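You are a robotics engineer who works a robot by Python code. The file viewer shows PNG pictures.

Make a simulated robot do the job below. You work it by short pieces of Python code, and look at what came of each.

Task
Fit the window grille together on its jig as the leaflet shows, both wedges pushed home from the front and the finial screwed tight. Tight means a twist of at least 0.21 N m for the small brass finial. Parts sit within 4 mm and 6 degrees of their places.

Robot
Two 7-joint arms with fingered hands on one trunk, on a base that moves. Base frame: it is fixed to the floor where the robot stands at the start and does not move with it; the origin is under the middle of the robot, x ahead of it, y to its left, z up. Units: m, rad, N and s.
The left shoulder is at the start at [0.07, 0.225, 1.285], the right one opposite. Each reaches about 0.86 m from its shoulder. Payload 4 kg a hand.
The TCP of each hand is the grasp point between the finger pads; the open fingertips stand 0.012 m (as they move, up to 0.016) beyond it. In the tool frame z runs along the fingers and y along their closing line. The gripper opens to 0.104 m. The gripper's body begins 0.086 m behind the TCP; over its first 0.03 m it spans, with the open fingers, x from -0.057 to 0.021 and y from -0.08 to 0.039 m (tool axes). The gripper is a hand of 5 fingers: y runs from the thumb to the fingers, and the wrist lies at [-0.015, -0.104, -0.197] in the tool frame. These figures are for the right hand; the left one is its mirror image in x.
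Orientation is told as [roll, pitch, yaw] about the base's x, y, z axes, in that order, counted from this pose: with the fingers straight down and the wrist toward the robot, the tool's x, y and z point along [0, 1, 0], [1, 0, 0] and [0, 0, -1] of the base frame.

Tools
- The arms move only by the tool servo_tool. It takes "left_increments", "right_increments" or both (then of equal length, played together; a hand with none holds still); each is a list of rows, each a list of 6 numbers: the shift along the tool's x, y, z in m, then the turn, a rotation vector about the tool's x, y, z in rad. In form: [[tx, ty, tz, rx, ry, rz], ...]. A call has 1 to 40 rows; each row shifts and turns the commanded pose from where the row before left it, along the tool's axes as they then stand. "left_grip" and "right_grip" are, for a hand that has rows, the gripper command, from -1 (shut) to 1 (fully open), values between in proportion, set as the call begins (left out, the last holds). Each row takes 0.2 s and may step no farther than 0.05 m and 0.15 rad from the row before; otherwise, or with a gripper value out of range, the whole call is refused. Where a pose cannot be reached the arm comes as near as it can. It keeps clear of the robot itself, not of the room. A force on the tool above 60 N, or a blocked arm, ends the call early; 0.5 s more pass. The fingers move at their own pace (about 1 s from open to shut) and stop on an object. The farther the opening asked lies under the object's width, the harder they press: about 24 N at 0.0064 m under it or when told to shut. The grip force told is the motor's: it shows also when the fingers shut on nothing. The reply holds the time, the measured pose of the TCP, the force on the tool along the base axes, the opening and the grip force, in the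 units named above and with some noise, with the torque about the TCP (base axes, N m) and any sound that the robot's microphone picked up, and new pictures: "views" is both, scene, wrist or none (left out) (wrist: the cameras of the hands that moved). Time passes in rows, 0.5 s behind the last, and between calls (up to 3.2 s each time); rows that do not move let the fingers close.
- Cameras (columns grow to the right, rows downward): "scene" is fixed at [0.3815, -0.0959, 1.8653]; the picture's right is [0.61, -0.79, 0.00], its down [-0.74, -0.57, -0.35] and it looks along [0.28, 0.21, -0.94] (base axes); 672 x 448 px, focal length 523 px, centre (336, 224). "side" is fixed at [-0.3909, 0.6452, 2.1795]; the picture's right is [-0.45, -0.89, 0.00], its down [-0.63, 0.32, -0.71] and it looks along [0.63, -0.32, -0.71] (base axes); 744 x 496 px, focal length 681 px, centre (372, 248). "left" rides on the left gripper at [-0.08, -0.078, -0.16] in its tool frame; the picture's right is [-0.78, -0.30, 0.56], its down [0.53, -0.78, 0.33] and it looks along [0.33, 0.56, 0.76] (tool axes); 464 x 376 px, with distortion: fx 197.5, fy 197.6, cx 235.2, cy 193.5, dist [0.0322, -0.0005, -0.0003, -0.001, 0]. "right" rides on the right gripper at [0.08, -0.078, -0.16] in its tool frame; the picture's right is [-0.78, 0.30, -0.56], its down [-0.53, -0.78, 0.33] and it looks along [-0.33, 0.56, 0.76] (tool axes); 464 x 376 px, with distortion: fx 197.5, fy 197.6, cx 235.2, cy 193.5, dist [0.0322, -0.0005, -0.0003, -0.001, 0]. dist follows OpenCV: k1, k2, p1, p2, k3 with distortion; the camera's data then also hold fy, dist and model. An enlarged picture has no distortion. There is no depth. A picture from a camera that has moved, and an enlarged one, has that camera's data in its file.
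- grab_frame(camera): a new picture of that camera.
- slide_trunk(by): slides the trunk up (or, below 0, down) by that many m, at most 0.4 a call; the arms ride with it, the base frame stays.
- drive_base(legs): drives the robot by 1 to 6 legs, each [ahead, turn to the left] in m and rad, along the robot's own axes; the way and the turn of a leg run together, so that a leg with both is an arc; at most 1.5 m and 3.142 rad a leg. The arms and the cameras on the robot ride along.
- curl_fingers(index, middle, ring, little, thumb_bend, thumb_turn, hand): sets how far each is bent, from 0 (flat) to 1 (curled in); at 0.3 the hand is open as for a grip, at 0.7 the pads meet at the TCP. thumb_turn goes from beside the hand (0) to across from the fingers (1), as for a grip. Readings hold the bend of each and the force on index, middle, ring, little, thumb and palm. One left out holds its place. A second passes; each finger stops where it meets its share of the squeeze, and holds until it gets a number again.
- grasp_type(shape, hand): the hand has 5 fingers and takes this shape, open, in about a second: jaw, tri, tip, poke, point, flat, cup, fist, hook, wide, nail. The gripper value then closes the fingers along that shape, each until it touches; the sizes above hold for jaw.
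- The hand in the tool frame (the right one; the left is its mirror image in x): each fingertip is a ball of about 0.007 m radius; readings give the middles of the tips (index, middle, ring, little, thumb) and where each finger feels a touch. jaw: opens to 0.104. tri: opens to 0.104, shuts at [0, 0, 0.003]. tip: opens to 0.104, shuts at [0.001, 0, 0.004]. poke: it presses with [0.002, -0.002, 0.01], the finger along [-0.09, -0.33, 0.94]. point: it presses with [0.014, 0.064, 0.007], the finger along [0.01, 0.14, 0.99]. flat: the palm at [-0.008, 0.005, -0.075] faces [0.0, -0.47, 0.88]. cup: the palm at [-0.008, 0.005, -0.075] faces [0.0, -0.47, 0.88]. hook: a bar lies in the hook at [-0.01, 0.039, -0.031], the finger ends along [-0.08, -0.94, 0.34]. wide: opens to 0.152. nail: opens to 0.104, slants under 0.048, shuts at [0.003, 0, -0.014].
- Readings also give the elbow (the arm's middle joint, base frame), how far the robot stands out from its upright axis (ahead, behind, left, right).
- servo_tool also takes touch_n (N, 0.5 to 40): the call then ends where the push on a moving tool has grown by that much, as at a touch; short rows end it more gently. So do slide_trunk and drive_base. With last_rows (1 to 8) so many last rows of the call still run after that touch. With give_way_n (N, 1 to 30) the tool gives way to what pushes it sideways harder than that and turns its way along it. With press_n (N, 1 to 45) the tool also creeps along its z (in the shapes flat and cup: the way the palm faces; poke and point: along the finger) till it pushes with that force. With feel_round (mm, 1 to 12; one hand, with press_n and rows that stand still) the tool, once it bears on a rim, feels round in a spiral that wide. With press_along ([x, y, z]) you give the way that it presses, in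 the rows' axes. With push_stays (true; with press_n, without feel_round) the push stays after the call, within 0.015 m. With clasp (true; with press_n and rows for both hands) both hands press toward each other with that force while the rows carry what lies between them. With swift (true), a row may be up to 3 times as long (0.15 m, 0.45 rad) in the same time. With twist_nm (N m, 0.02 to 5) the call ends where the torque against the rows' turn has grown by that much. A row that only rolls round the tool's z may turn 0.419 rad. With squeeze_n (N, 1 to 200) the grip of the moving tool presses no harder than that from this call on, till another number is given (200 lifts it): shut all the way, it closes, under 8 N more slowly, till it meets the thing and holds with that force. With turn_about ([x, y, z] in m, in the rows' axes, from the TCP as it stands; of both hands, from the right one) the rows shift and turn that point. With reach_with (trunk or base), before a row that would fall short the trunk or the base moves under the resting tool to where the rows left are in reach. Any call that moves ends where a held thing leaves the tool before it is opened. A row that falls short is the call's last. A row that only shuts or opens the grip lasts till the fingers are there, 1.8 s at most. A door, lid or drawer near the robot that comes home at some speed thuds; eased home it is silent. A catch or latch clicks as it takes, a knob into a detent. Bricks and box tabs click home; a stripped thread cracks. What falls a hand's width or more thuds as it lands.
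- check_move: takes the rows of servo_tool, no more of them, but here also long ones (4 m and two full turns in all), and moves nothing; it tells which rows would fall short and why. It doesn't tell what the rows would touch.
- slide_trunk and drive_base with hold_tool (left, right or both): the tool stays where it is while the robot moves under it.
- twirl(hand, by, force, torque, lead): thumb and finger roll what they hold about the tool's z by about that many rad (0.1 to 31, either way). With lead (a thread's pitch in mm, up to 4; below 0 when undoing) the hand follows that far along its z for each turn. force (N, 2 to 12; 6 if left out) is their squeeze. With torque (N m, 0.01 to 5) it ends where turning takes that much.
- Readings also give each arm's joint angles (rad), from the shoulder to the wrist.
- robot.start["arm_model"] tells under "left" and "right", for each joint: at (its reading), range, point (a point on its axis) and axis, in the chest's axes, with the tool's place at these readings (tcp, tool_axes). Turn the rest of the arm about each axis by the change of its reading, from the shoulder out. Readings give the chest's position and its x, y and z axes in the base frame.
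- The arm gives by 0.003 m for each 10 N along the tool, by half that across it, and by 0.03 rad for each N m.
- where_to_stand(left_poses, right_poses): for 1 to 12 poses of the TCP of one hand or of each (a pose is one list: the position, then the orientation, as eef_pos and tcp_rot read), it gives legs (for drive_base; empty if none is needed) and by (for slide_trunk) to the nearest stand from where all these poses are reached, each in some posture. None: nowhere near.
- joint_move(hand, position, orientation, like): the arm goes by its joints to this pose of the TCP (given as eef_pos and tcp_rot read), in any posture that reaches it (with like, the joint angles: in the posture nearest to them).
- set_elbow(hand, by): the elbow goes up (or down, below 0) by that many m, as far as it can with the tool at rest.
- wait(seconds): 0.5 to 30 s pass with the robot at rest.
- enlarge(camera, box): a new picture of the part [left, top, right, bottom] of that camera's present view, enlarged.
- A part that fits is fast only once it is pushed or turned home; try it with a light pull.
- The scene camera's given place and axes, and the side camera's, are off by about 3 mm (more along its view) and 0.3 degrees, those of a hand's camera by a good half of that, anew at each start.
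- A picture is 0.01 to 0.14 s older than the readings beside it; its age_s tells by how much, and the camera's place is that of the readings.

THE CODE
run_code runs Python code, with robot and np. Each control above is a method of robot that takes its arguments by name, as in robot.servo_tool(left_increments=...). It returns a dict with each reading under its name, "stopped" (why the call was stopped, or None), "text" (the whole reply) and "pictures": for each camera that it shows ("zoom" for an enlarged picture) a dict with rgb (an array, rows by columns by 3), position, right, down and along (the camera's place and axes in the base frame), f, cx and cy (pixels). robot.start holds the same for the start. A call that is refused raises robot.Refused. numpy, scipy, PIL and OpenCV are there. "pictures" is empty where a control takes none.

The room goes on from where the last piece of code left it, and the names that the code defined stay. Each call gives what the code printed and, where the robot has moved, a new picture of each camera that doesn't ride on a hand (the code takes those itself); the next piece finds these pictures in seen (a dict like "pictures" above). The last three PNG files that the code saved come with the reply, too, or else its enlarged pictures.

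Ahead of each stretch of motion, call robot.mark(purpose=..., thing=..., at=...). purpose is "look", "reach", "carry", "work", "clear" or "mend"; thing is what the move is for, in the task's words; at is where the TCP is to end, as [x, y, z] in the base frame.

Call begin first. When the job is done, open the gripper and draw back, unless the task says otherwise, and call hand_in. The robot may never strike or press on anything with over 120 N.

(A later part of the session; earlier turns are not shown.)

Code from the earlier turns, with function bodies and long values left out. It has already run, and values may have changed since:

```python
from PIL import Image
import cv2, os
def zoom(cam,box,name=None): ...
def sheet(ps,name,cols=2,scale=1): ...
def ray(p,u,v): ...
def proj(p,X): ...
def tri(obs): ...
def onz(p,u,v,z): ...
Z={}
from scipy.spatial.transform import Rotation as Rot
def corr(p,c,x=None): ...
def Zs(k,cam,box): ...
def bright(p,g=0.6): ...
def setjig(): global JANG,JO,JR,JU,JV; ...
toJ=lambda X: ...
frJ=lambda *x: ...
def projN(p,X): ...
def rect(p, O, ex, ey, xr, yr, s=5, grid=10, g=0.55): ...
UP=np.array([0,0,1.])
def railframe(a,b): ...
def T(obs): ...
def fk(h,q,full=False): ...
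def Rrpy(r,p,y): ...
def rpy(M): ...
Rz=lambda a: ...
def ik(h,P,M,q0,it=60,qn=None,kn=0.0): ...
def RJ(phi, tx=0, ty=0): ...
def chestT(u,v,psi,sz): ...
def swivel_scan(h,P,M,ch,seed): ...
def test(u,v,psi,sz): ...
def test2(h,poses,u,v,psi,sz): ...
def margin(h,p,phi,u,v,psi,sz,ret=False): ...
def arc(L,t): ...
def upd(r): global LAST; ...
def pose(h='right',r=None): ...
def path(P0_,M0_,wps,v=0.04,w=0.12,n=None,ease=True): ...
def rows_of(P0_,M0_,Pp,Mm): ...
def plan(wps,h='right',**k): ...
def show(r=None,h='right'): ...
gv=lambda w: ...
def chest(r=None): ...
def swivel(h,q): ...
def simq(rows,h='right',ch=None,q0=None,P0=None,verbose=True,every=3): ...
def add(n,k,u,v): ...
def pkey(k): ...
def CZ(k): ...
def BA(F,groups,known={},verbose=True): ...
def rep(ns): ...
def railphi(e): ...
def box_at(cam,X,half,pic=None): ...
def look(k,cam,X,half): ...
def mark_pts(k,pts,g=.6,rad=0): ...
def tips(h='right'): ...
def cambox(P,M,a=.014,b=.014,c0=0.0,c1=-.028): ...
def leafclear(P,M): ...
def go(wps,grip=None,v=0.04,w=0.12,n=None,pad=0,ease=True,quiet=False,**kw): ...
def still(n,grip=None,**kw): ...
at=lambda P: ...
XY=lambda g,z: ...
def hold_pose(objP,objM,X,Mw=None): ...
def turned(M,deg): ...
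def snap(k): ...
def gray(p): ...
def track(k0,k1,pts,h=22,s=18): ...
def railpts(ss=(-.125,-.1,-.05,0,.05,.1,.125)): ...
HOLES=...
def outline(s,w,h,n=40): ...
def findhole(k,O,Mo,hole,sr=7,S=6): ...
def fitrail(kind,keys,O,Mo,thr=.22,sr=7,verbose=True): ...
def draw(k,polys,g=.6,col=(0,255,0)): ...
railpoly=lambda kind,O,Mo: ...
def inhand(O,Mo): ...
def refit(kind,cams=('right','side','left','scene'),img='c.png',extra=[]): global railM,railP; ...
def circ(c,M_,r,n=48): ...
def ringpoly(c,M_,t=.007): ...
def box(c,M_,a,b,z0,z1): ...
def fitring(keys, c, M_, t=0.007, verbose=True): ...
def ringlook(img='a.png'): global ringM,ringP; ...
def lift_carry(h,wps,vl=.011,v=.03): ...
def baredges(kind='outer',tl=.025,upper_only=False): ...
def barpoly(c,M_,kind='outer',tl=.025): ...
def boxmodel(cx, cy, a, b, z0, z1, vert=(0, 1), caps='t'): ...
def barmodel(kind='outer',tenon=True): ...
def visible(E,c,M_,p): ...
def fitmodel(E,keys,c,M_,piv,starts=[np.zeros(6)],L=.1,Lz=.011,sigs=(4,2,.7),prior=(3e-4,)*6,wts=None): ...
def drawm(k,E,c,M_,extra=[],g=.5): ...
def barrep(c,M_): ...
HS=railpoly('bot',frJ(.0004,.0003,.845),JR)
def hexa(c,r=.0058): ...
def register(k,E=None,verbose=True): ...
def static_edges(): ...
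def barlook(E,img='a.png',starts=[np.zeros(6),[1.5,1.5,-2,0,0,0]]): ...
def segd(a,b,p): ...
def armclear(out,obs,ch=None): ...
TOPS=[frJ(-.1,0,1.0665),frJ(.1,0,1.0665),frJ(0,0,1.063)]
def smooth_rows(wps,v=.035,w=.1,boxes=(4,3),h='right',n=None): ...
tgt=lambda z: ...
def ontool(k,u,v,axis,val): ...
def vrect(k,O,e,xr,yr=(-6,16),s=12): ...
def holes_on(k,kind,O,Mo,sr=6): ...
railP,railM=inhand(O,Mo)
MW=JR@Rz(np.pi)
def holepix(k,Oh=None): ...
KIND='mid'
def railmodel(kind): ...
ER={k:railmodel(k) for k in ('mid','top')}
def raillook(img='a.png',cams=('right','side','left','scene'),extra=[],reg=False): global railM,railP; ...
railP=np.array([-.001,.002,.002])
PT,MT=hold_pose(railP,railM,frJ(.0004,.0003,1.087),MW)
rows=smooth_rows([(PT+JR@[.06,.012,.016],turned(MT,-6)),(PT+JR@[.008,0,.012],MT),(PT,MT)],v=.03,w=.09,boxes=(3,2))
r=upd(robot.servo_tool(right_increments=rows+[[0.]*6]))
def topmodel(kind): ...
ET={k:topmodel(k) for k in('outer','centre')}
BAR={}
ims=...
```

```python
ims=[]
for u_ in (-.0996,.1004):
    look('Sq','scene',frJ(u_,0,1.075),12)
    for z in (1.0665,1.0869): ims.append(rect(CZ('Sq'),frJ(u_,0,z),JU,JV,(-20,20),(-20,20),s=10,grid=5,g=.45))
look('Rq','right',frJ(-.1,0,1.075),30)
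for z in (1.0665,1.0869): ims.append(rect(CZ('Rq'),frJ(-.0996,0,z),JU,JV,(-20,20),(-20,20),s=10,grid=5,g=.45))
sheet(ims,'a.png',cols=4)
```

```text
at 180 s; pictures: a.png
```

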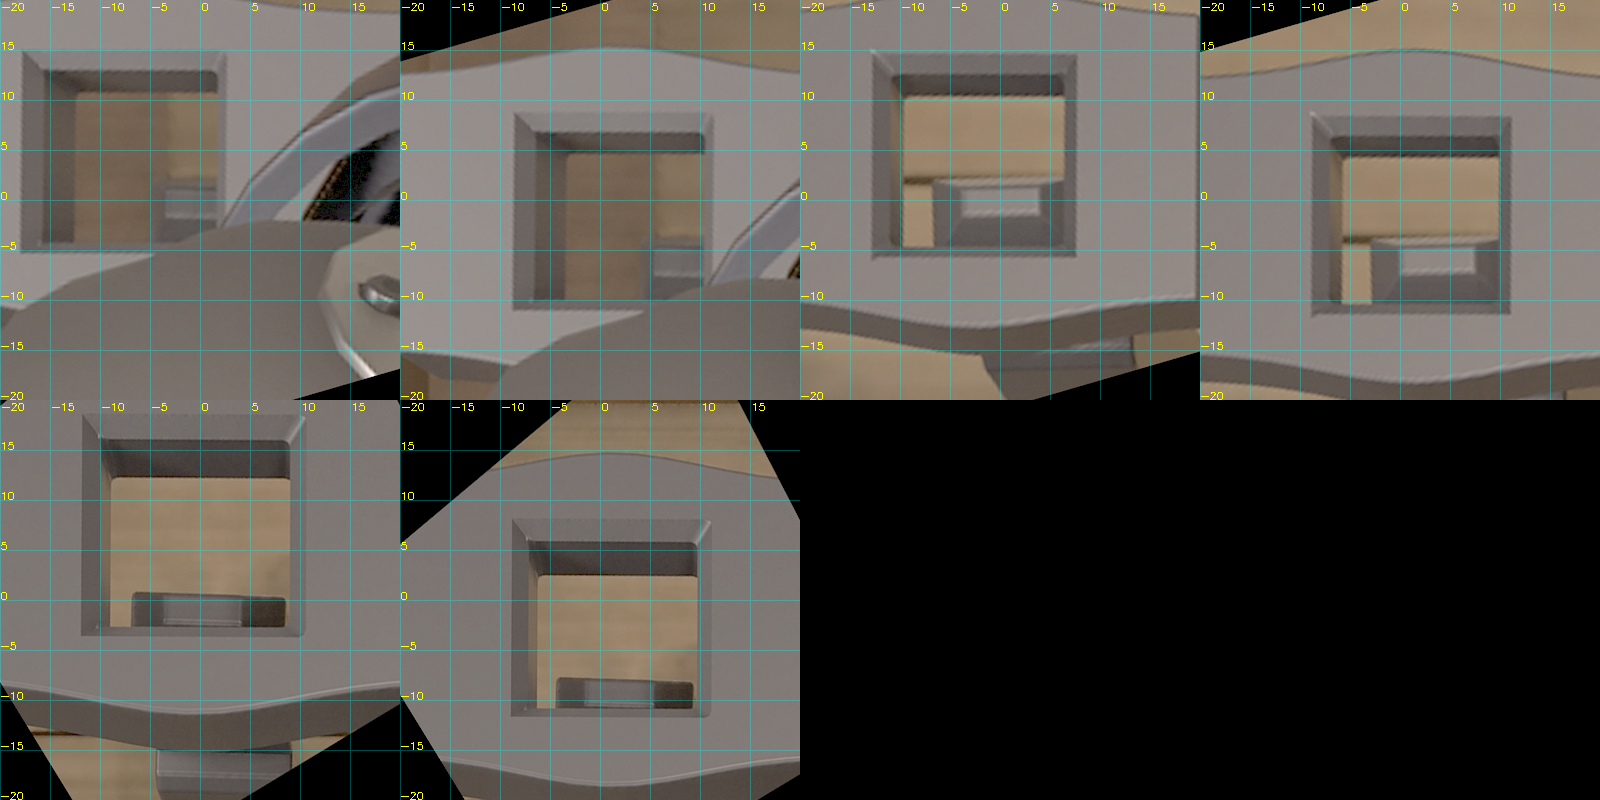

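```python
P,M=pose(); d=JR@[-.001,.0011,0]
r=go([(P+d+[0,0,-.008],M),(P+d+[0,0,-.066],M)],v=.0045,ease=False,touch_n=4); print(r['right_touch'])
O,Mo=raillook(cams=('right','side','scene'))
```

```text
t 182.5 stopped stopped in row 12 (right hand): the force on the tool changed by as much as was asked; the commanded pose now lies on the row's line, as far along as the tool got | TCP [  -1.9   -2.4 1044.7] phi,rv,ru [-1.98 -0.47 -1.45] | F(J) [-1.1  0.5  0.2] T(J) [ 0.03 -0.02  0.01] | w 0.0149 gf 18.3 ff [0.0, 1.6, 0.1, 0.0, 0.0, 0.0]
   elbow [ 0.276 -0.21   1.132] q [0.122, 0.38, -0.649, 2.171, -0.183, -1.749, 1.059] chest z 1.4399
    ["right joints allow a turn about the tool's z of: [0.698, -4.712]", 'stops so far: 1', "stopped in row 12 (right hand): the force on the tool changed by as much as was asked; the commanded pose now lies on the row's line, as far along as the tool got"]
[None, [-0.0064, 0.0058, 0.0002], None, None, None]
-0.4 in hand [-1.7  5.4 -3.9] shift [-0.3  3.  -8.7] deg [-10.68  -0.04   0.7 ]
centre [  -0.1    3.  1048.4] holes [-100.1    1.8 1048.6] [  99.9    4.2 1048.3] roll -10.8
at 183 s; pictures: scene, side, a.png
```

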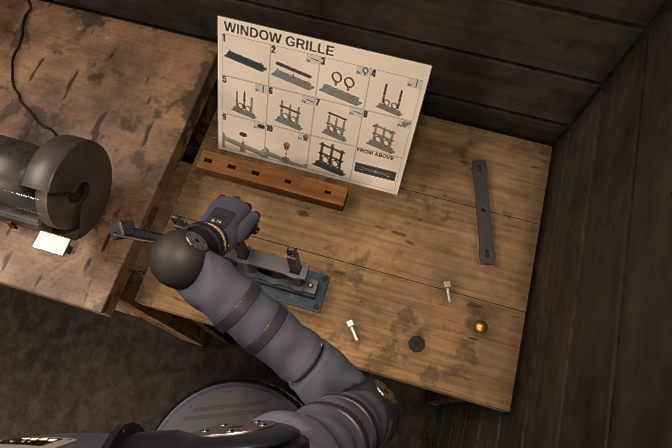

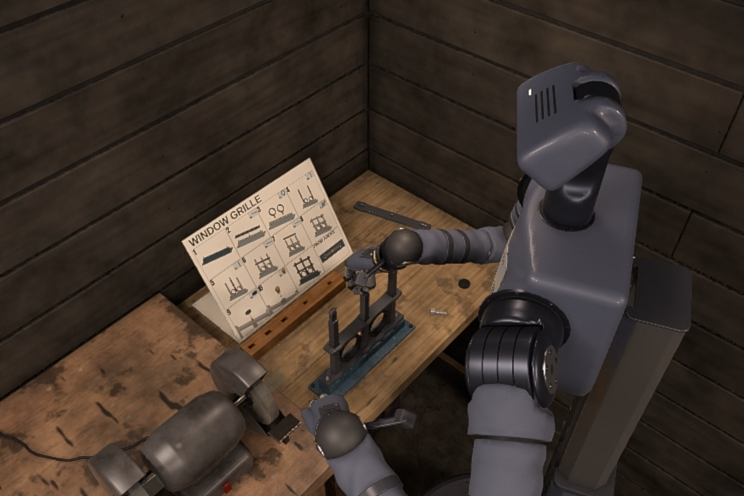

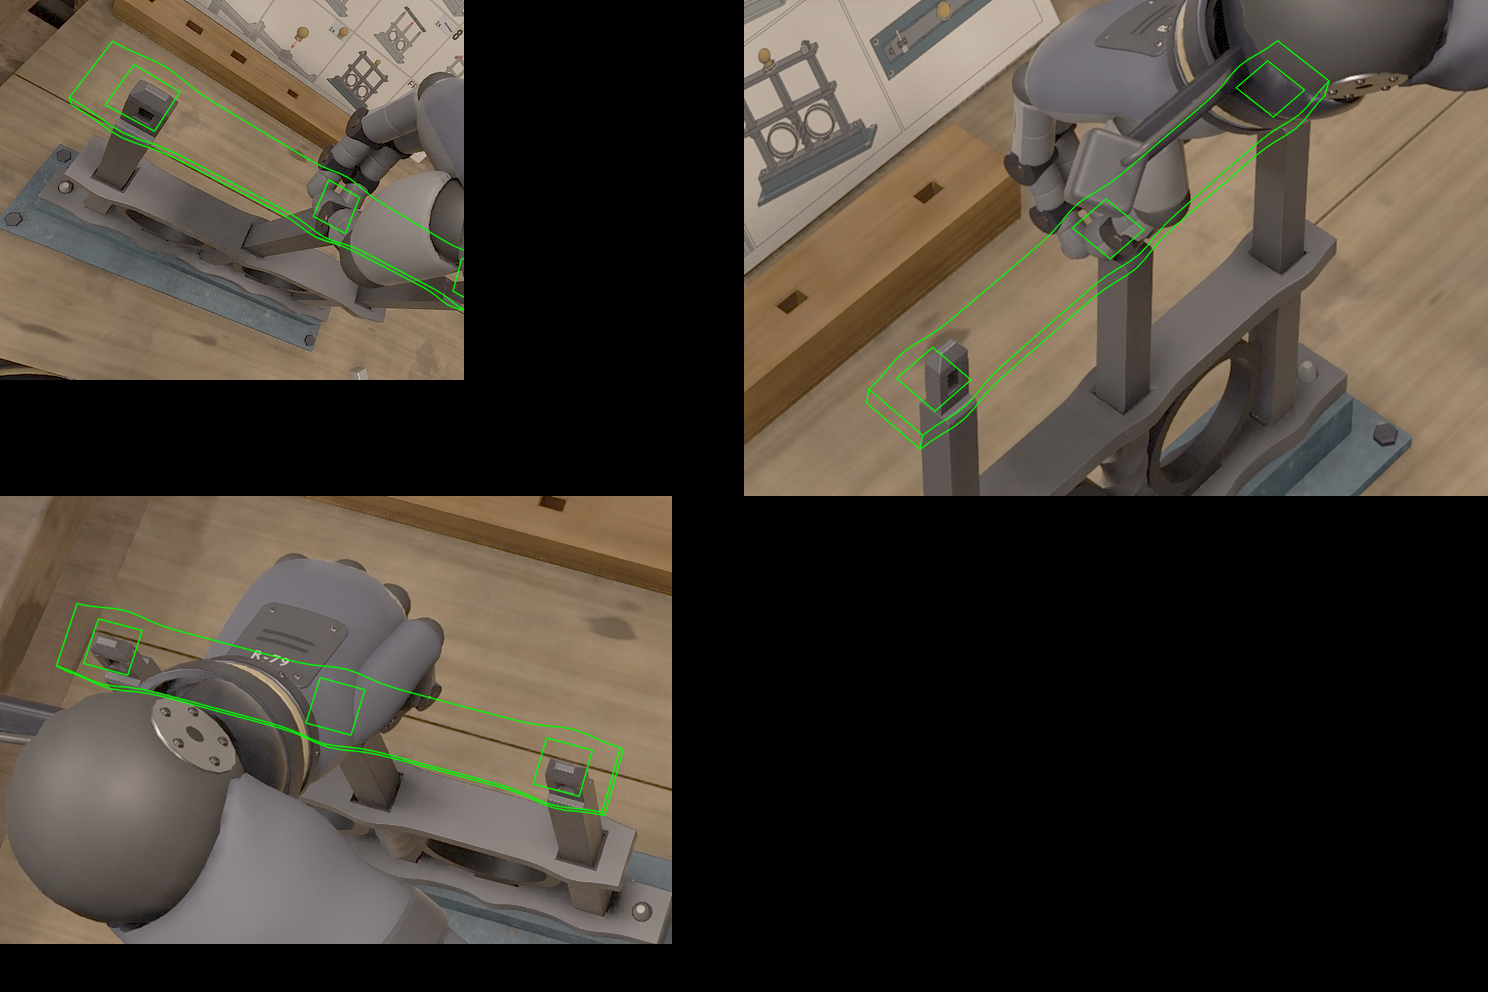

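```python
robot.mark(purpose='clear',thing='middle rail',at=at(pose()[0]+[0,0,.05]))
r=upd(robot.servo_tool(right_increments=[[0.]*6],right_grip=gv(.041))); show(r)
O=frJ(.0004,.0003,.9485); Mo=MW.copy()
look('D5','side',O,75); look('L5','left',O,80); look('S5','scene',O,85); look('R5','right',O+JR@[-.03,0,0],110)
O,Mo,f=fitmodel(ER['mid'],['D5','L5','S5','R5'],O,Mo,[0,0,0],L=.1,Lz=.1,sigs=(3,1.5,.7),prior=(3e-4,3e-4,3e-4,1e-4,1e-4,1e-4))
print(f,'centre',(toJ(O)*1000).round(1),'holes',(toJ(O+Mo[:,0]*.1)*1000).round(1),(toJ(O-Mo[:,0]*.1)*1000).round(1),'roll',np.degrees(np.arcsin(Mo[2,1])).round(1))
rp=[p for u_ in(-.0496,.0504) for p in ringpoly(frJ(u_,.0003,.8885),JR)] if False else []
sheet([drawm(k,ER['mid'],O,Mo,HS,.5) for k in ['D5','L5','S5','R5']],'a.png')
look('D6','side',frJ(0,0,.9),62); look('L6','left',frJ(0,0,.9),62)
sheet([bright(Z[k],.5) for k in ['D6','L6']],'b.png',scale=1.3)
```

```text
t 184.3 stopped None | TCP [  -1.2   -2.7 1045.1] phi,rv,ru [-1.98 -0.47 -1.45] | F(J) [-1.1 -0.4  0. ] T(J) [-0.01  0.01  0.01] | w 0.041 gf 0.1 ff [0.1, 0.1, 0.0, 0.0, 0.0, 0.1]
   elbow [ 0.276 -0.21   1.132] q [0.122, 0.38, -0.649, 2.169, -0.183, -1.749, 1.059] chest z 1.4401
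    ["right joints allow a turn about the tool's z of: [0.698, -4.712]", 'stops so far: 1']
-1.9451542096385668 centre [  0.3  -1.  949.7] holes [-99.7  -1.  949.4] [100.3  -1.  950. ] roll -1.8
at 184 s; pictures: scene, side, a.png, b.png
```

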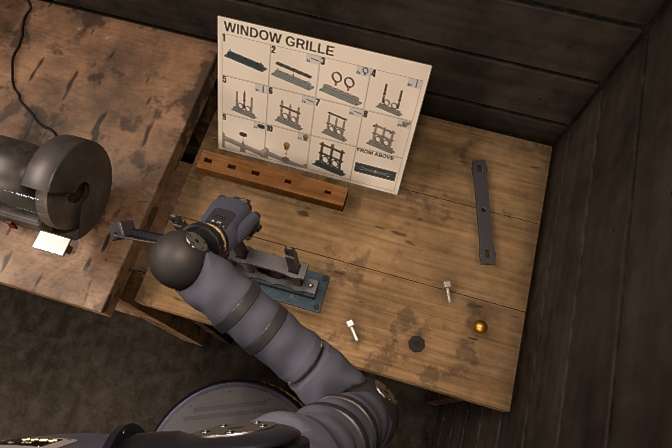

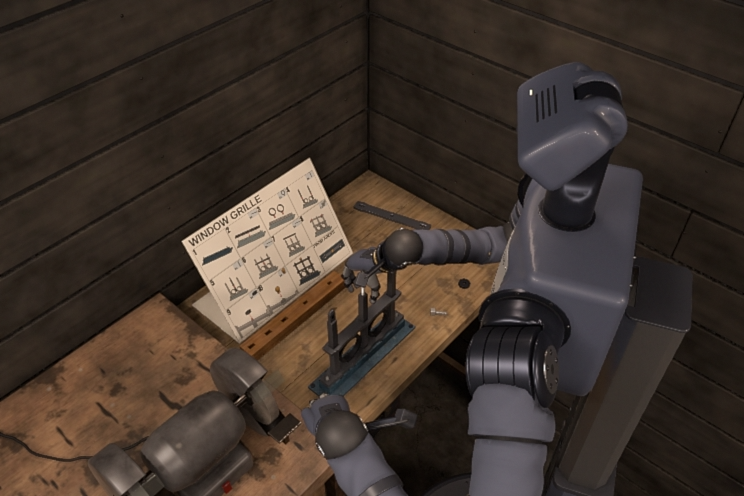

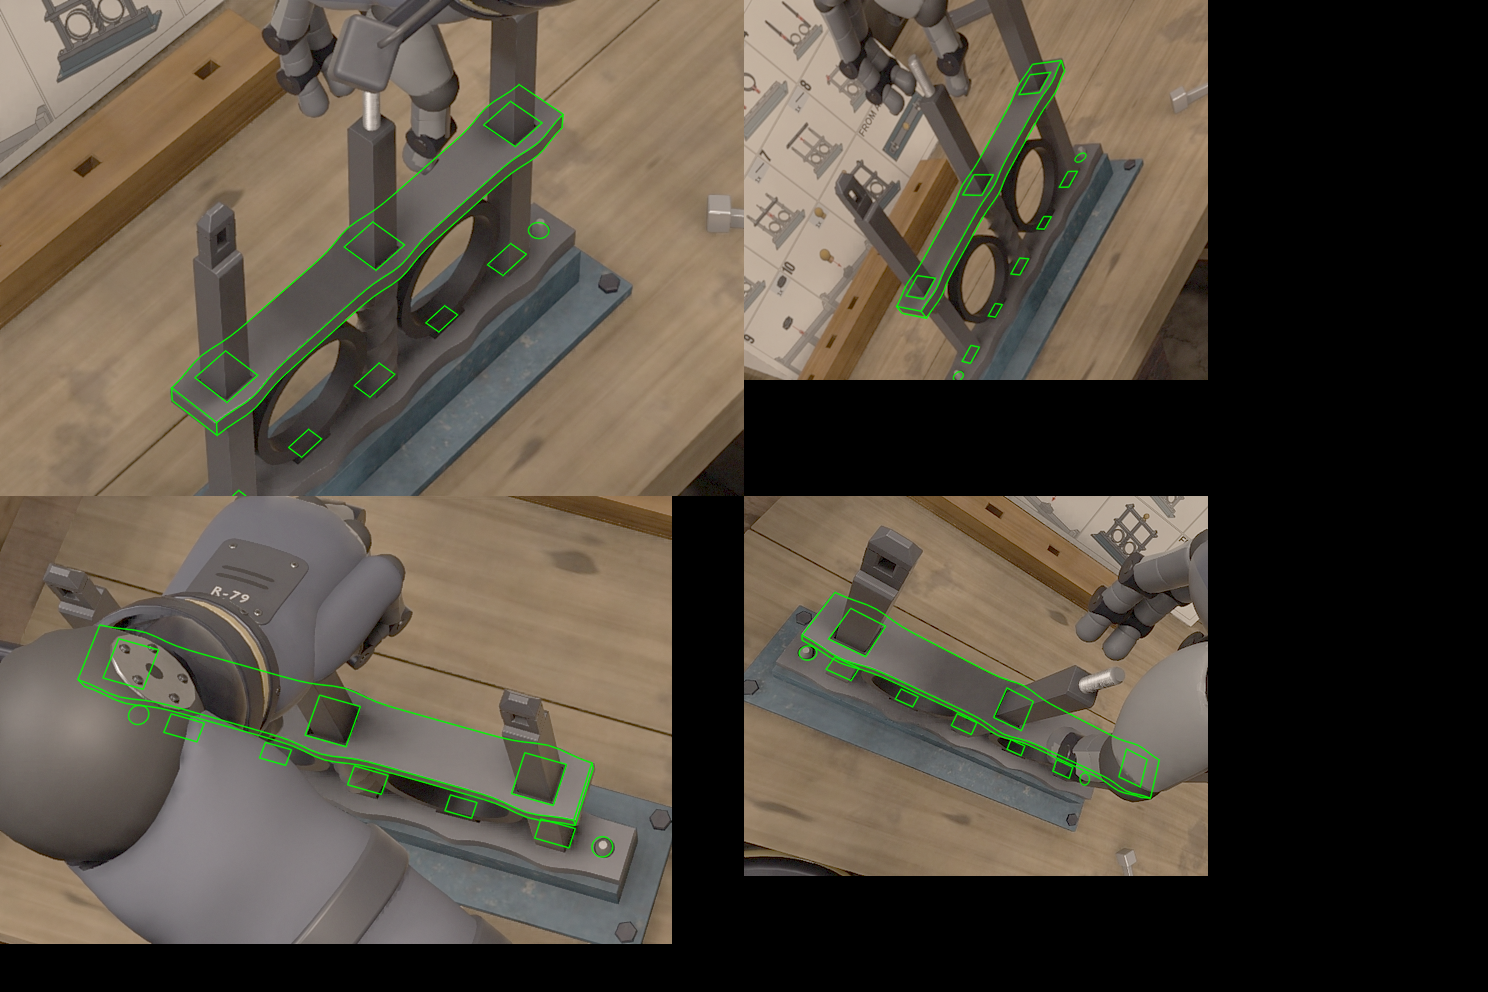

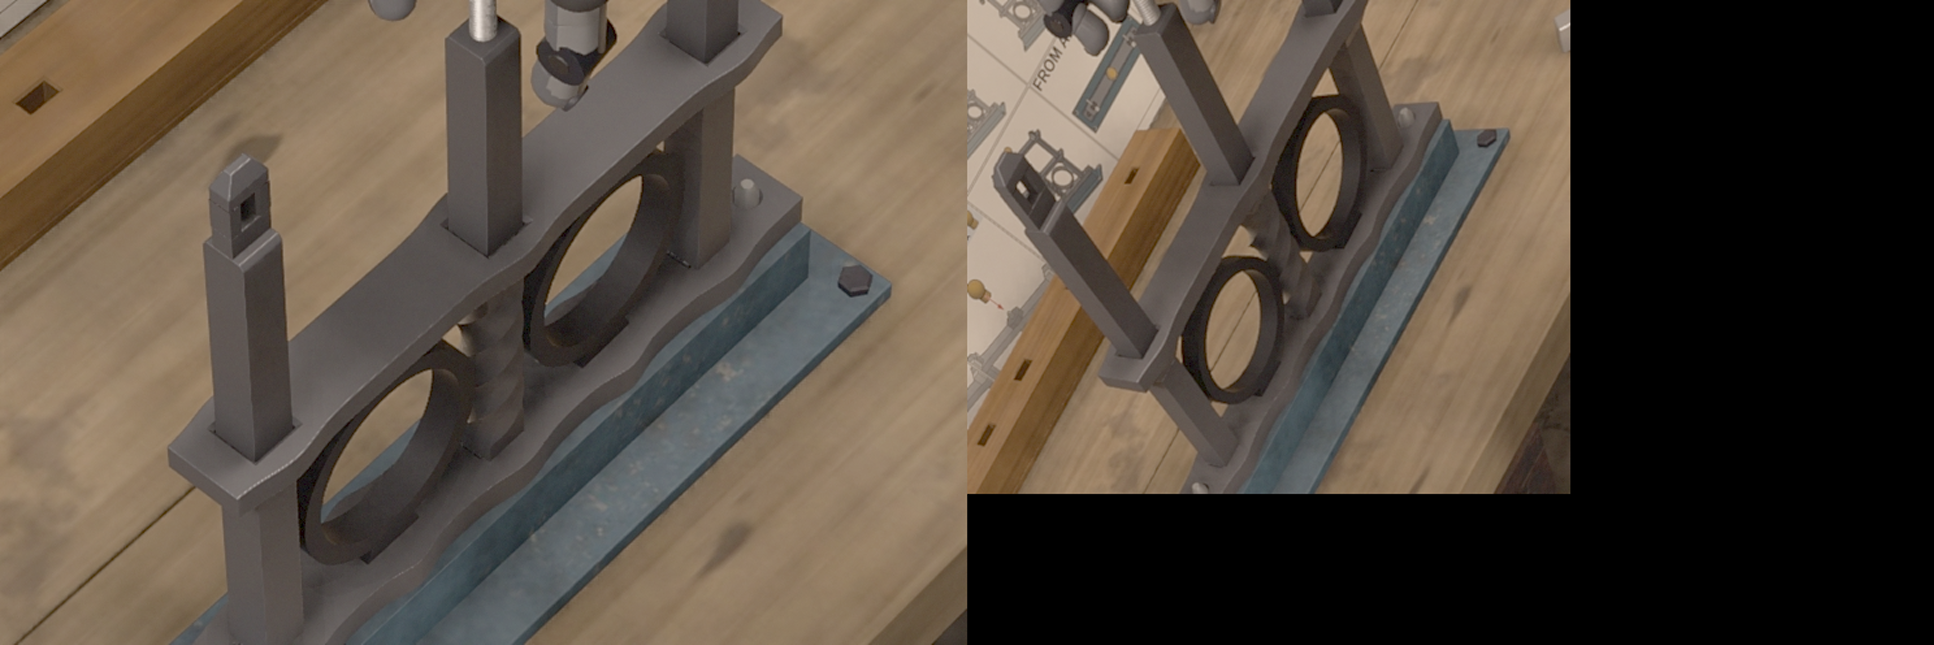

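```python
import glob,os
fs=sorted(f for f in glob.glob('pics/*_zoom.png') if int(os.path.basename(f)[:3])>=700)
sel=[]
for f in fs:
    im=np.array(Image.open(f).convert('RGB'))
    if im.shape==Z['H2']['rgb'].shape: sel.append((f,im))
ims=[]
for f,im in sel:
    c_=(255*(im[130:300,270:400]/255.)**.45).astype(np.uint8); c_=cv2.resize(c_,None,fx=2.4,fy=2.4,interpolation=cv2.INTER_CUBIC).copy(); cv2.putText(c_,f[5:8],(3,14),0,.5,(255,255,0),1); ims.append({'rgb':c_})
print([f[5:8] for f,_ in sel]); sheet(ims[:18],'a.png',cols=6)
```

```text
['702', '705', '711', '712', '719', '723', '732', '734', '736', '738', '740', '744', '748', '752', '759', '761', '765', '767', '771', '773', '779', '781', '791', '795', '799']
at 184 s; pictures: a.png
```

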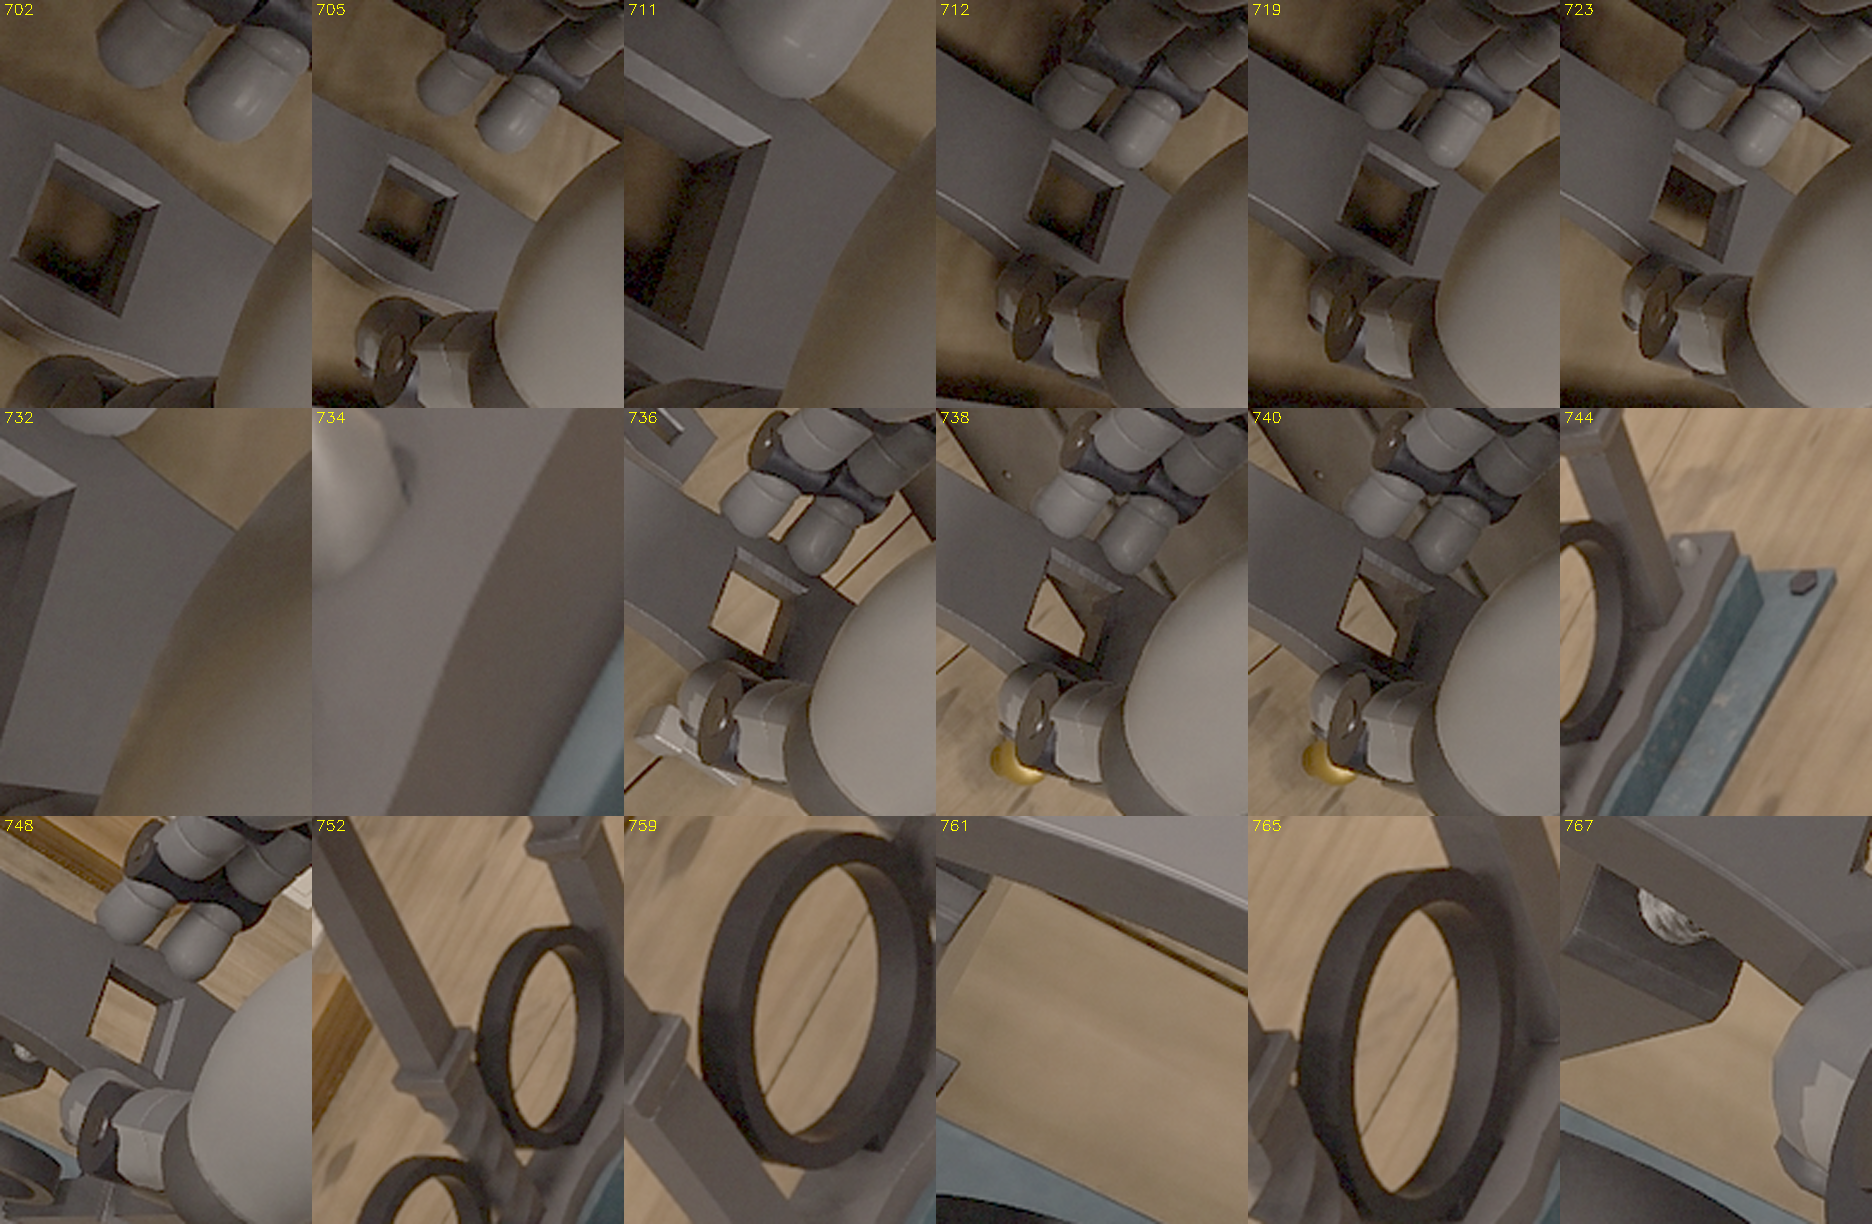

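```python
tc,te,tn=railframe('trN','trF'); tO=np.r_[tc[:2],.8105]; tM=np.c_[te,tn,UP]
look('St','scene',tO,70); look('Dt','side',tO,55)
o=holes_on('St','top',tO,tM); o=holes_on('Dt','top',tO,tM)
tO2,tM2,f=fitmodel(ER['top'],['St','Dt'],tO,tM,[0,0,0],L=.1,Lz=.1,sigs=(3,1.5,.7),prior=(3e-4,3e-4,3e-3,1e-2,1e-2,1e-4)); print(f,toJ(tO2)*1000,railphi(tM2[:,0]))
sheet([drawm(k,ER['top'],tO2,tM2,[],.5) for k in ['St','Dt']],'a.png')
phi=railphi(tM2[:,0]); MG=RJ(phi,0,1.5); G=np.r_[tO2[:2],.829]+MG@[.0005,0,0]
P,M=pose(); ch0=chest(); A=frJ(.37,.17,1.10); MA=RJ(phi+6,0,1.5)
wps=[(P+[0,0,.03],M),(P+JR@[.02,.015,.058],M),(frJ(.14,.08,1.11),RJ(-28,0,3)),(A,MA)]
rows=plan(wps,v=.04); print(len(rows)); out=simq(rows); print(armclear(out,TOPS))
ch1=(ch0[0]-[0,0,.165],ch0[1]); A1=A-[0,0,.165]
Pp,Mm=path(A1,MA,[(G+JR@[-.008,-.012,.025],MG),(G,MG),(G-[0,0,.017],MG)],v=.03); o2=simq(rows_of(A1,MA,Pp,Mm),ch=ch1,q0=out[-1][0],P0=(A1,MA)); print(min(leafclear(p,m) for p,m in zip(Pp,Mm)))
print('left',toJ(pose('left')[0]))
```

```text
St [(-0.1, array([459.5, 181.6, 810.5]), 0.84), (0, array([433.8, 274.5, 810.5]), 0.74), (0.1, array([406.4, 375.5, 810.5]), 0.76)]
Dt [(-0.1, array([459.2, 178.1, 810.5]), 0.73), (0, array([432.9, 274.4, 810.5]), 0.62), (0.1, array([406.6, 371. , 810.5]), 0.63)]
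-1.2547169752744352 [434.0056 274.9236 809.0498] -74.60401289877862
14
   0 tcp [-0.001 -0.003  1.058] elb [ 0.273 -0.208  1.134] umax 0.317 sw 27 q [ 0.14  0.37 -0.64  2.19 -0.17 -1.79  1.04] err 0.0
   3 tcp [0.053 0.034 1.107] elb [ 0.289 -0.189  1.145] umax 0.362 sw 30 q [ 0.18  0.43 -0.45  2.27 -0.08 -1.91  1.03] err 0.0
   6 tcp [0.151 0.085 1.11 ] elb [ 0.323 -0.198  1.155] umax 0.422 sw 33 q [ 0.11  0.51 -0.17  2.2  -0.04 -1.89  1.14] err 0.0
   9 tcp [0.256 0.13  1.108] elb [ 0.342 -0.19   1.167] umax 0.453 sw 35 q [ 0.12  0.57  0.04  2.02 -0.02 -1.89  1.21] err 0.0
   12 tcp [0.358 0.166 1.101] elb [ 0.354 -0.17   1.183] umax 0.465 sw 34 q [ 0.18  0.63  0.19  1.75 -0.04 -1.85  1.27] err 0.0
   13 tcp [0.37 0.17 1.1 ] elb [ 0.355 -0.167  1.185] umax 0.465 sw 34 q [ 0.19  0.64  0.2   1.71 -0.04 -1.84  1.27] err 0.0
[np.float64(0.243), np.float64(0.203), np.float64(0.217)]
   0 tcp [0.374 0.177 0.932] elb [ 0.354 -0.163  1.022] umax 0.462 sw 34 q [ 0.2   0.64  0.19  1.68 -0.05 -1.82  1.27] err 0.0
   3 tcp [0.405 0.23  0.894] elb [ 0.339 -0.126  1.037] umax 0.432 sw 33 q [ 0.37  0.64  0.13  1.32 -0.08 -1.62  1.3 ] err 0.0
   6 tcp [0.433 0.274 0.837] elb [ 0.313 -0.082  1.061] umax 0.379 sw 30 q [ 0.57  0.62  0.05  0.85 -0.14 -1.34  1.35] err 0.0001
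   8 tcp [0.434 0.275 0.812] elb [ 0.306 -0.076  1.063] umax 0.362 sw 30 q [ 0.6   0.6   0.03  0.73 -0.16 -1.25  1.38] err 0.0
0.007003758962858461
left [-0.3309 -0.2437  1.1258]
at 184 s; pictures: a.png
```

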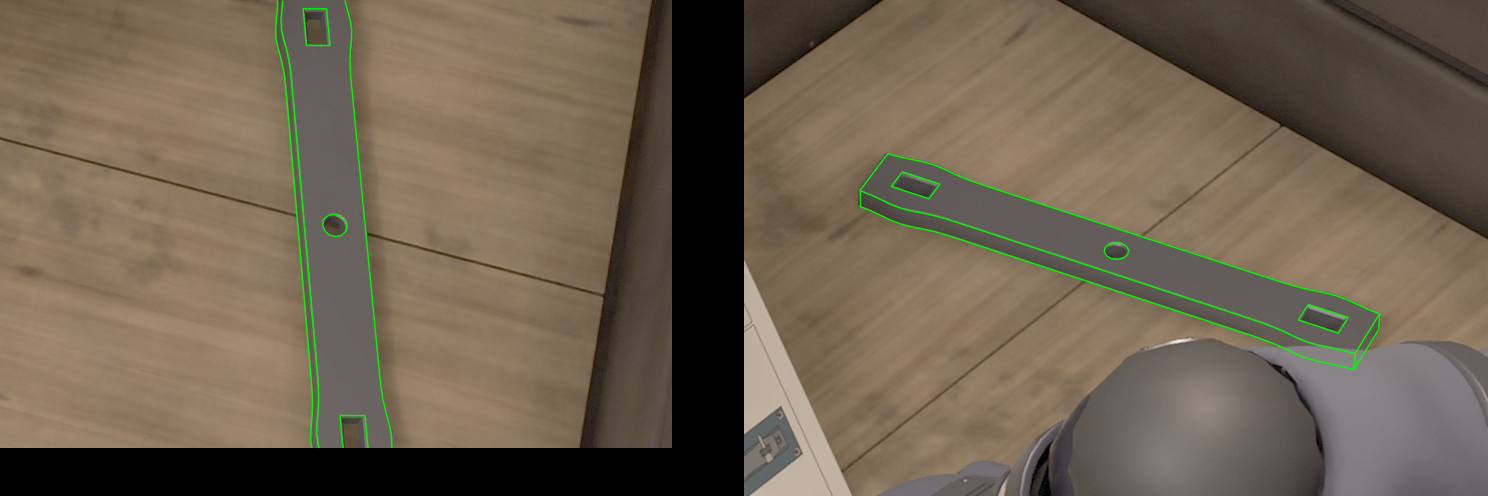

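```python
MG=RJ(phi,.3,1.5); G=np.r_[tO2[:2],.829]
robot.mark(purpose='reach',thing='top rail',at=at(G-[0,0,.017]))
r=go(wps,grip=gv(.037),v=.04)
r=upd(robot.slide_trunk(by=-.165)); show(r)
r=go([(G+JR@[-.008,-.012,.025],MG),(G,MG)],v=.03,pad=1); print(r['right_fingertips']); print([(toJ(t)*1000).round(1) for t in tips()])
snap('H2'); look('Rm','right',G+te*.03-[0,0,.02],80); look('St','scene',tO,70)
for k in ['H2','Rm']: holes_on(k,'top',tO,tM)
sheet([drawm(k,ER['top'],np.r_[tO2[:2],.8105],tM2,[],.5) for k in ['Rm','St']],'a.png',scale=1.3)
```

```text
t 188.1 stopped None | TCP [ 370.3  172.3 1099.4] phi,rv,ru [-68.33   0.63   1.11] | F(J) [-0.8 -0.6 -0.3] T(J) [ 0.02 -0.01  0.02] | w 0.0367 gf 0.2 ff [0.0, 0.0, 0.0, 0.0, 0.1, 0.2]
   elbow [ 0.357 -0.159  1.185] q [0.188, 0.639, 0.202, 1.712, -0.04, -1.845, 1.264] chest z 1.4396
    ["right joints allow a turn about the tool's z of: [0.349, -4.189]", 'stops so far: 1']
t 190.7 stopped None | TCP [369.4 170.3 935.3] phi,rv,ru [-68.33   0.63   1.11] | F(J) [0.2 0.5 0.5] T(J) [0.01 0.02 0.02] | w 0.0367 gf 0.0 ff [0.0, 0.0, 0.0, 0.0, 0.0, 0.0]
   elbow [ 0.354 -0.165  1.022] q [0.187, 0.639, 0.199, 1.71, -0.038, -1.841, 1.269] chest z 1.2754
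    ['stops so far: 1']
t 192.6 stopped None | TCP [432.7 276.4 827.1] phi,rv,ru [-74.58   0.63   1.19] | F(J) [ 1.5  0.2 -0.5] T(J) [-0.02 -0.03 -0.01] | w 0.0367 gf 0.0 ff [0.1, 0.0, 0.0, 0.0, 0.0, 0.0]
   elbow [ 0.307 -0.08   1.064] q [0.585, 0.609, 0.063, 0.798, -0.159, -1.3, 1.342] chest z 1.2753
    ["right joints allow a turn about the tool's z of: [0.349, -1.92]", 'stops so far: 1']
[[0.0097, 0.0244, 0.0037], [-0.0092, 0.0252, 0.0027], [-0.0245, -0.0067, -0.0552], [-0.0361, -0.0086, -0.061], [-0.0001, -0.0263, 0.003]]
[array([453.6, 292.4, 823.5]), array([459.4, 274.3, 824.1]), array([433.4, 249.9, 881.8]), array([434.7, 238.1, 887.3]), array([407.3, 269.4, 824.2])]
H2 [(-0.1, array([460.8, 179.9, 810.5]), 0.64), (0, array([434.6, 275.4, 810.5]), 1.0), (0.1, array([408.6, 371.9, 810.5]), 0.97)]
Rm [(0, array([434.5, 275.5, 810.5]), 0.92), (0.1, array([408.6, 371.9, 810.5]), 0.94)]
at 193 s; pictures: scene, side, a.png
```

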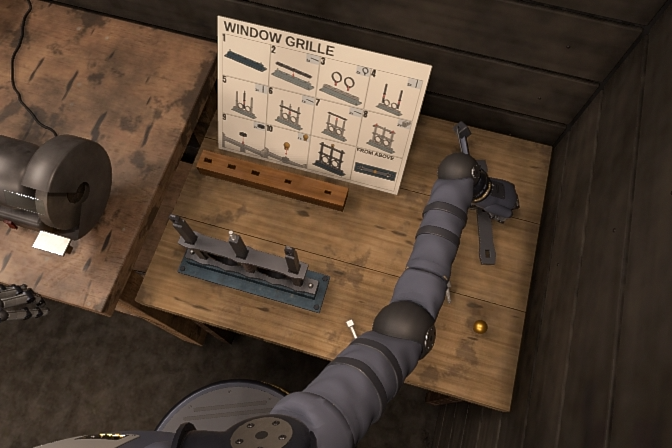

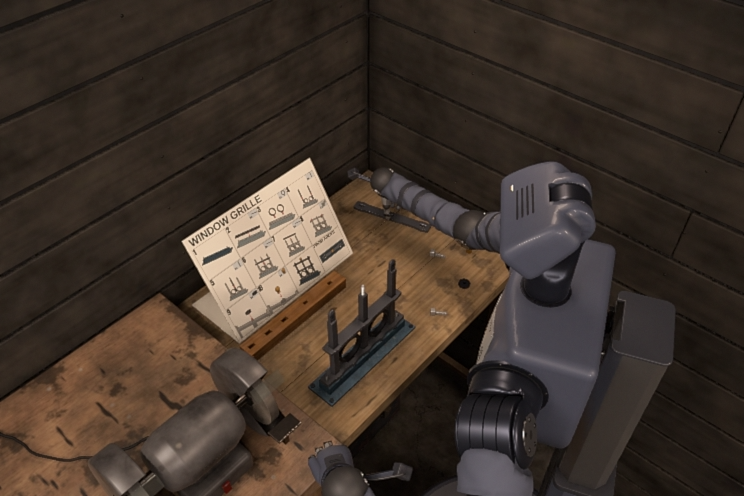

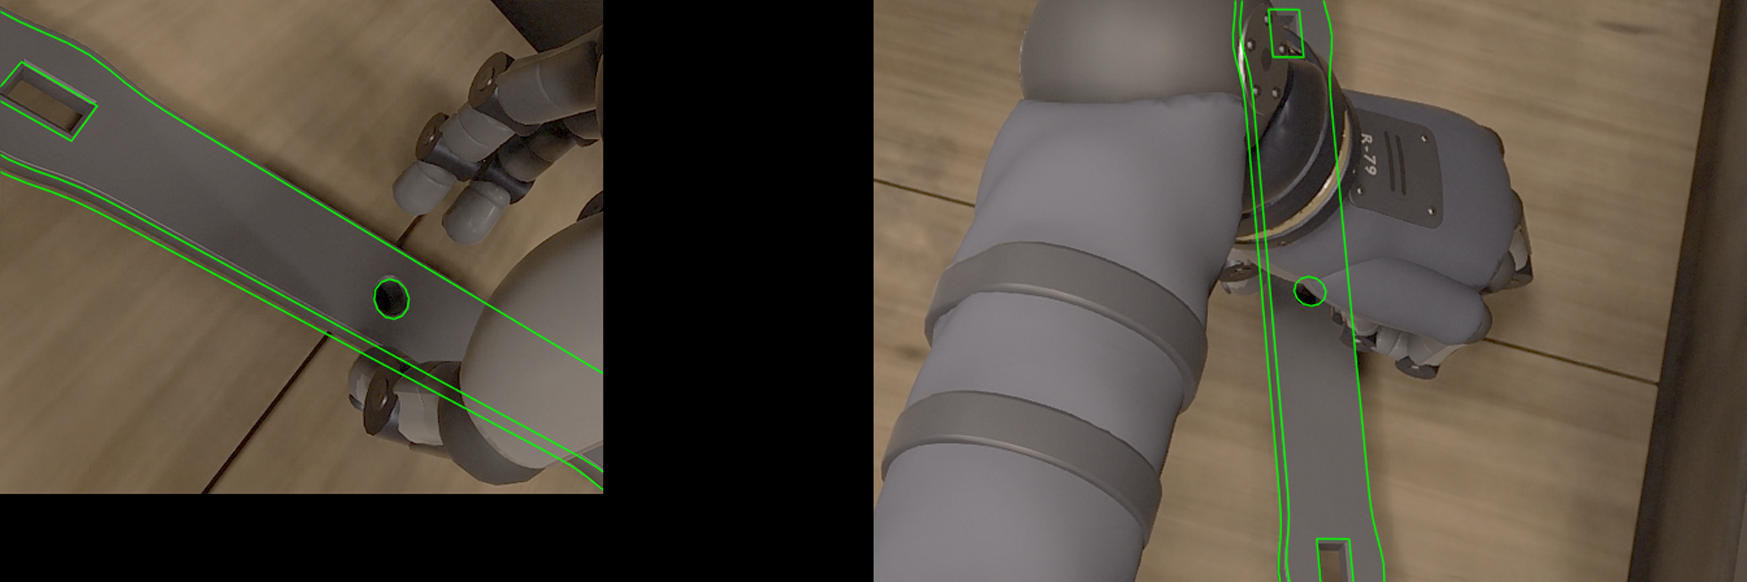

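```python
P,M=pose(); d=M@[-.001,.001,0]; d[2]=0
r=go([(P+d-[0,0,.009],M),(P+d-[0,0,.018],M)],v=.004,ease=False,touch_n=3); print([(toJ(t)*1000).round(1) for t in tips()])
assert pose()[0][2]<.8150
r=still(3,press_n=13); print([(toJ(t)*1000).round(1) for t in tips()]); print(r['right_touch'], (pose()[1].T@np.array(r['right_ft_torque'])).round(3))
```

```text
t 194.1 stopped None | TCP [436.7 277.8 811.8] phi,rv,ru [-74.47   0.65   1.48] | F(J) [ 0.3 -0.2  1.5] T(J) [0.   0.01 0.05] | w 0.0368 gf 0.0 ff [0.0, 0.1, 0.0, 0.0, 1.2, 0.0]
   elbow [ 0.304 -0.074  1.062] q [0.604, 0.6, 0.054, 0.721, -0.173, -1.239, 1.361] chest z 1.2753
    ["right joints allow a turn about the tool's z of: [0.349, -1.745]", 'stops so far: 1']
[array([457.5, 293.7, 808.3]), array([463.4, 275.7, 808.7]), array([437.4, 250.9, 866.3]), array([438.7, 239.1, 871.8]), array([411.3, 270.7, 808.9])]
t 195.2 stopped None | TCP [435.5 276.8 811.8] phi,rv,ru [-74.52   0.46   1.66] | F(J) [ 1.  -1.3 12.6] T(J) [-0.08  0.06  0.06] | w 0.0379 gf 0.0 ff [0.0, 5.7, 0.0, 0.0, 6.6, 0.0]
   elbow [ 0.302 -0.073  1.063] q [0.614, 0.599, 0.051, 0.698, -0.178, -1.222, 1.365] chest z 1.275
    ["right joints allow a turn about the tool's z of: [0.175, -1.745]", 'stops so far: 1']
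[array([456.4, 292.8, 808.4]), array([461.9, 275. , 808.5]), array([436.1, 249.8, 866.2]), array([437.4, 238. , 871.7]), array([409.4, 269.1, 808.3])]
[None, [-0.0126, 0.0231, 0.0113], None, None, [0.003, -0.0301, 0.0123]] [ 0.086 -0.061 -0.057]
at 195 s; pictures: scene, side
```

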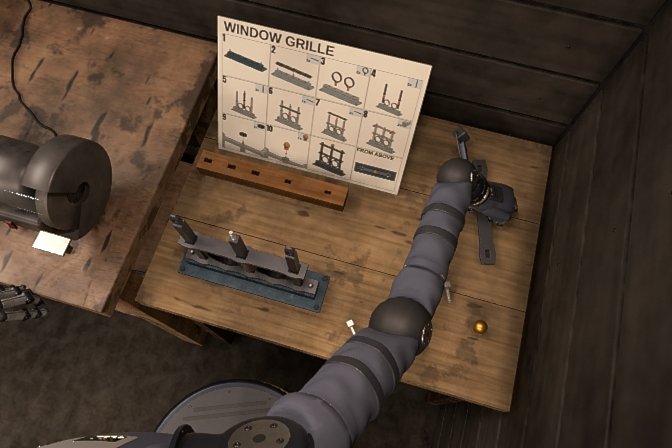

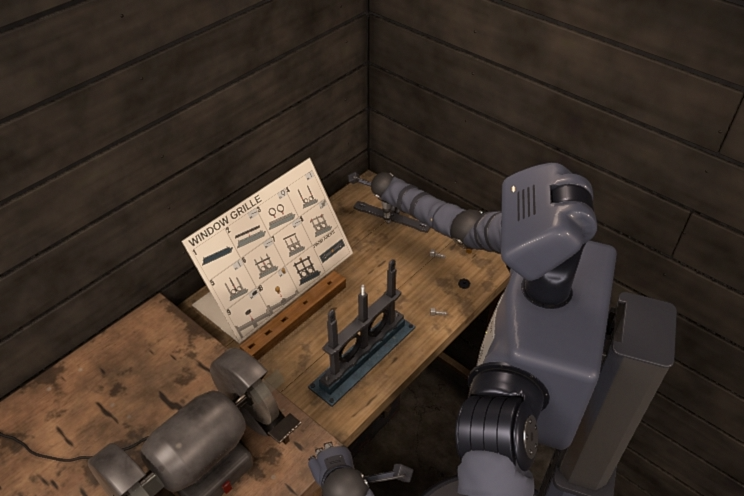

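```python
snap('H2'); o=holes_on('H2','top',tO,tM); P,M=pose(); print('hole in tool',(M.T@(frJ(o[1][1]/1000)-P)*1000).round(1))
r=upd(robot.servo_tool(right_increments=[[0,0,0,0,-.017,0]]*2+[[0.]*6]*5,right_grip=-1,squeeze_n=19,press_n=10,turn_about=[0,0,.004])); show(r); print([(toJ(t)*1000).round(1) for t in tips()],r['right_touch'], (pose()[1].T@np.array(r['right_ft_torque'])).round(3))
snap('H2'); o=holes_on('H2','top',tO,tM); P,M=pose(); print('hole in tool',(M.T@(frJ(o[1][1]/1000)-P)*1000).round(1))
look('R9','right',P+M@[0,0.003,.003],36); HG=Z['R9']; sheet([bright(HG,.45)],'a.png',cols=1,scale=1.5)
```

```text
H2 [(0, array([434.1, 274.7, 810.5]), 0.9), (0.1, array([408.1, 370.4, 810.5]), 0.99)]
hole in tool [97.4 -1.5  4.2]
t 197.1 stopped None | TCP [433.5 277.7 812.3] phi,rv,ru [-74.34   0.46   0.17] | F(J) [-3.4  0.1  9.4] T(J) [-0.08  0.25  0.02] | w 0.0198 gf 19.3 ff [8.5, 8.4, 0.0, 0.1, 26.0, 0.0]
   elbow [ 0.299 -0.068  1.071] q [0.644, 0.597, 0.04, 0.663, -0.182, -1.234, 1.347] chest z 1.2749
    ["right joints allow a turn about the tool's z of: [0.175, -1.745]", 'stops so far: 1']
[array([447.4, 290.9, 808.2]), array([452.5, 273.3, 807.9]), array([433.7, 251.1, 870.2]), array([436. , 240.3, 875.9]), array([414.4, 271.9, 809.7])] [[0.0085, 0.0135, 0.0041], [-0.009, 0.0119, 0.0044], None, None, [0.0016, -0.0181, 0.0078]] [ 0.262 -0.014 -0.019]
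H2 [(0, array([430.9, 276.8, 810.5]), 0.97), (0.1, array([404.6, 371.9, 810.5]), 0.95)]
hole in tool [98.5 -2.4  2.3]
at 197 s; pictures: scene, side, a.png
```

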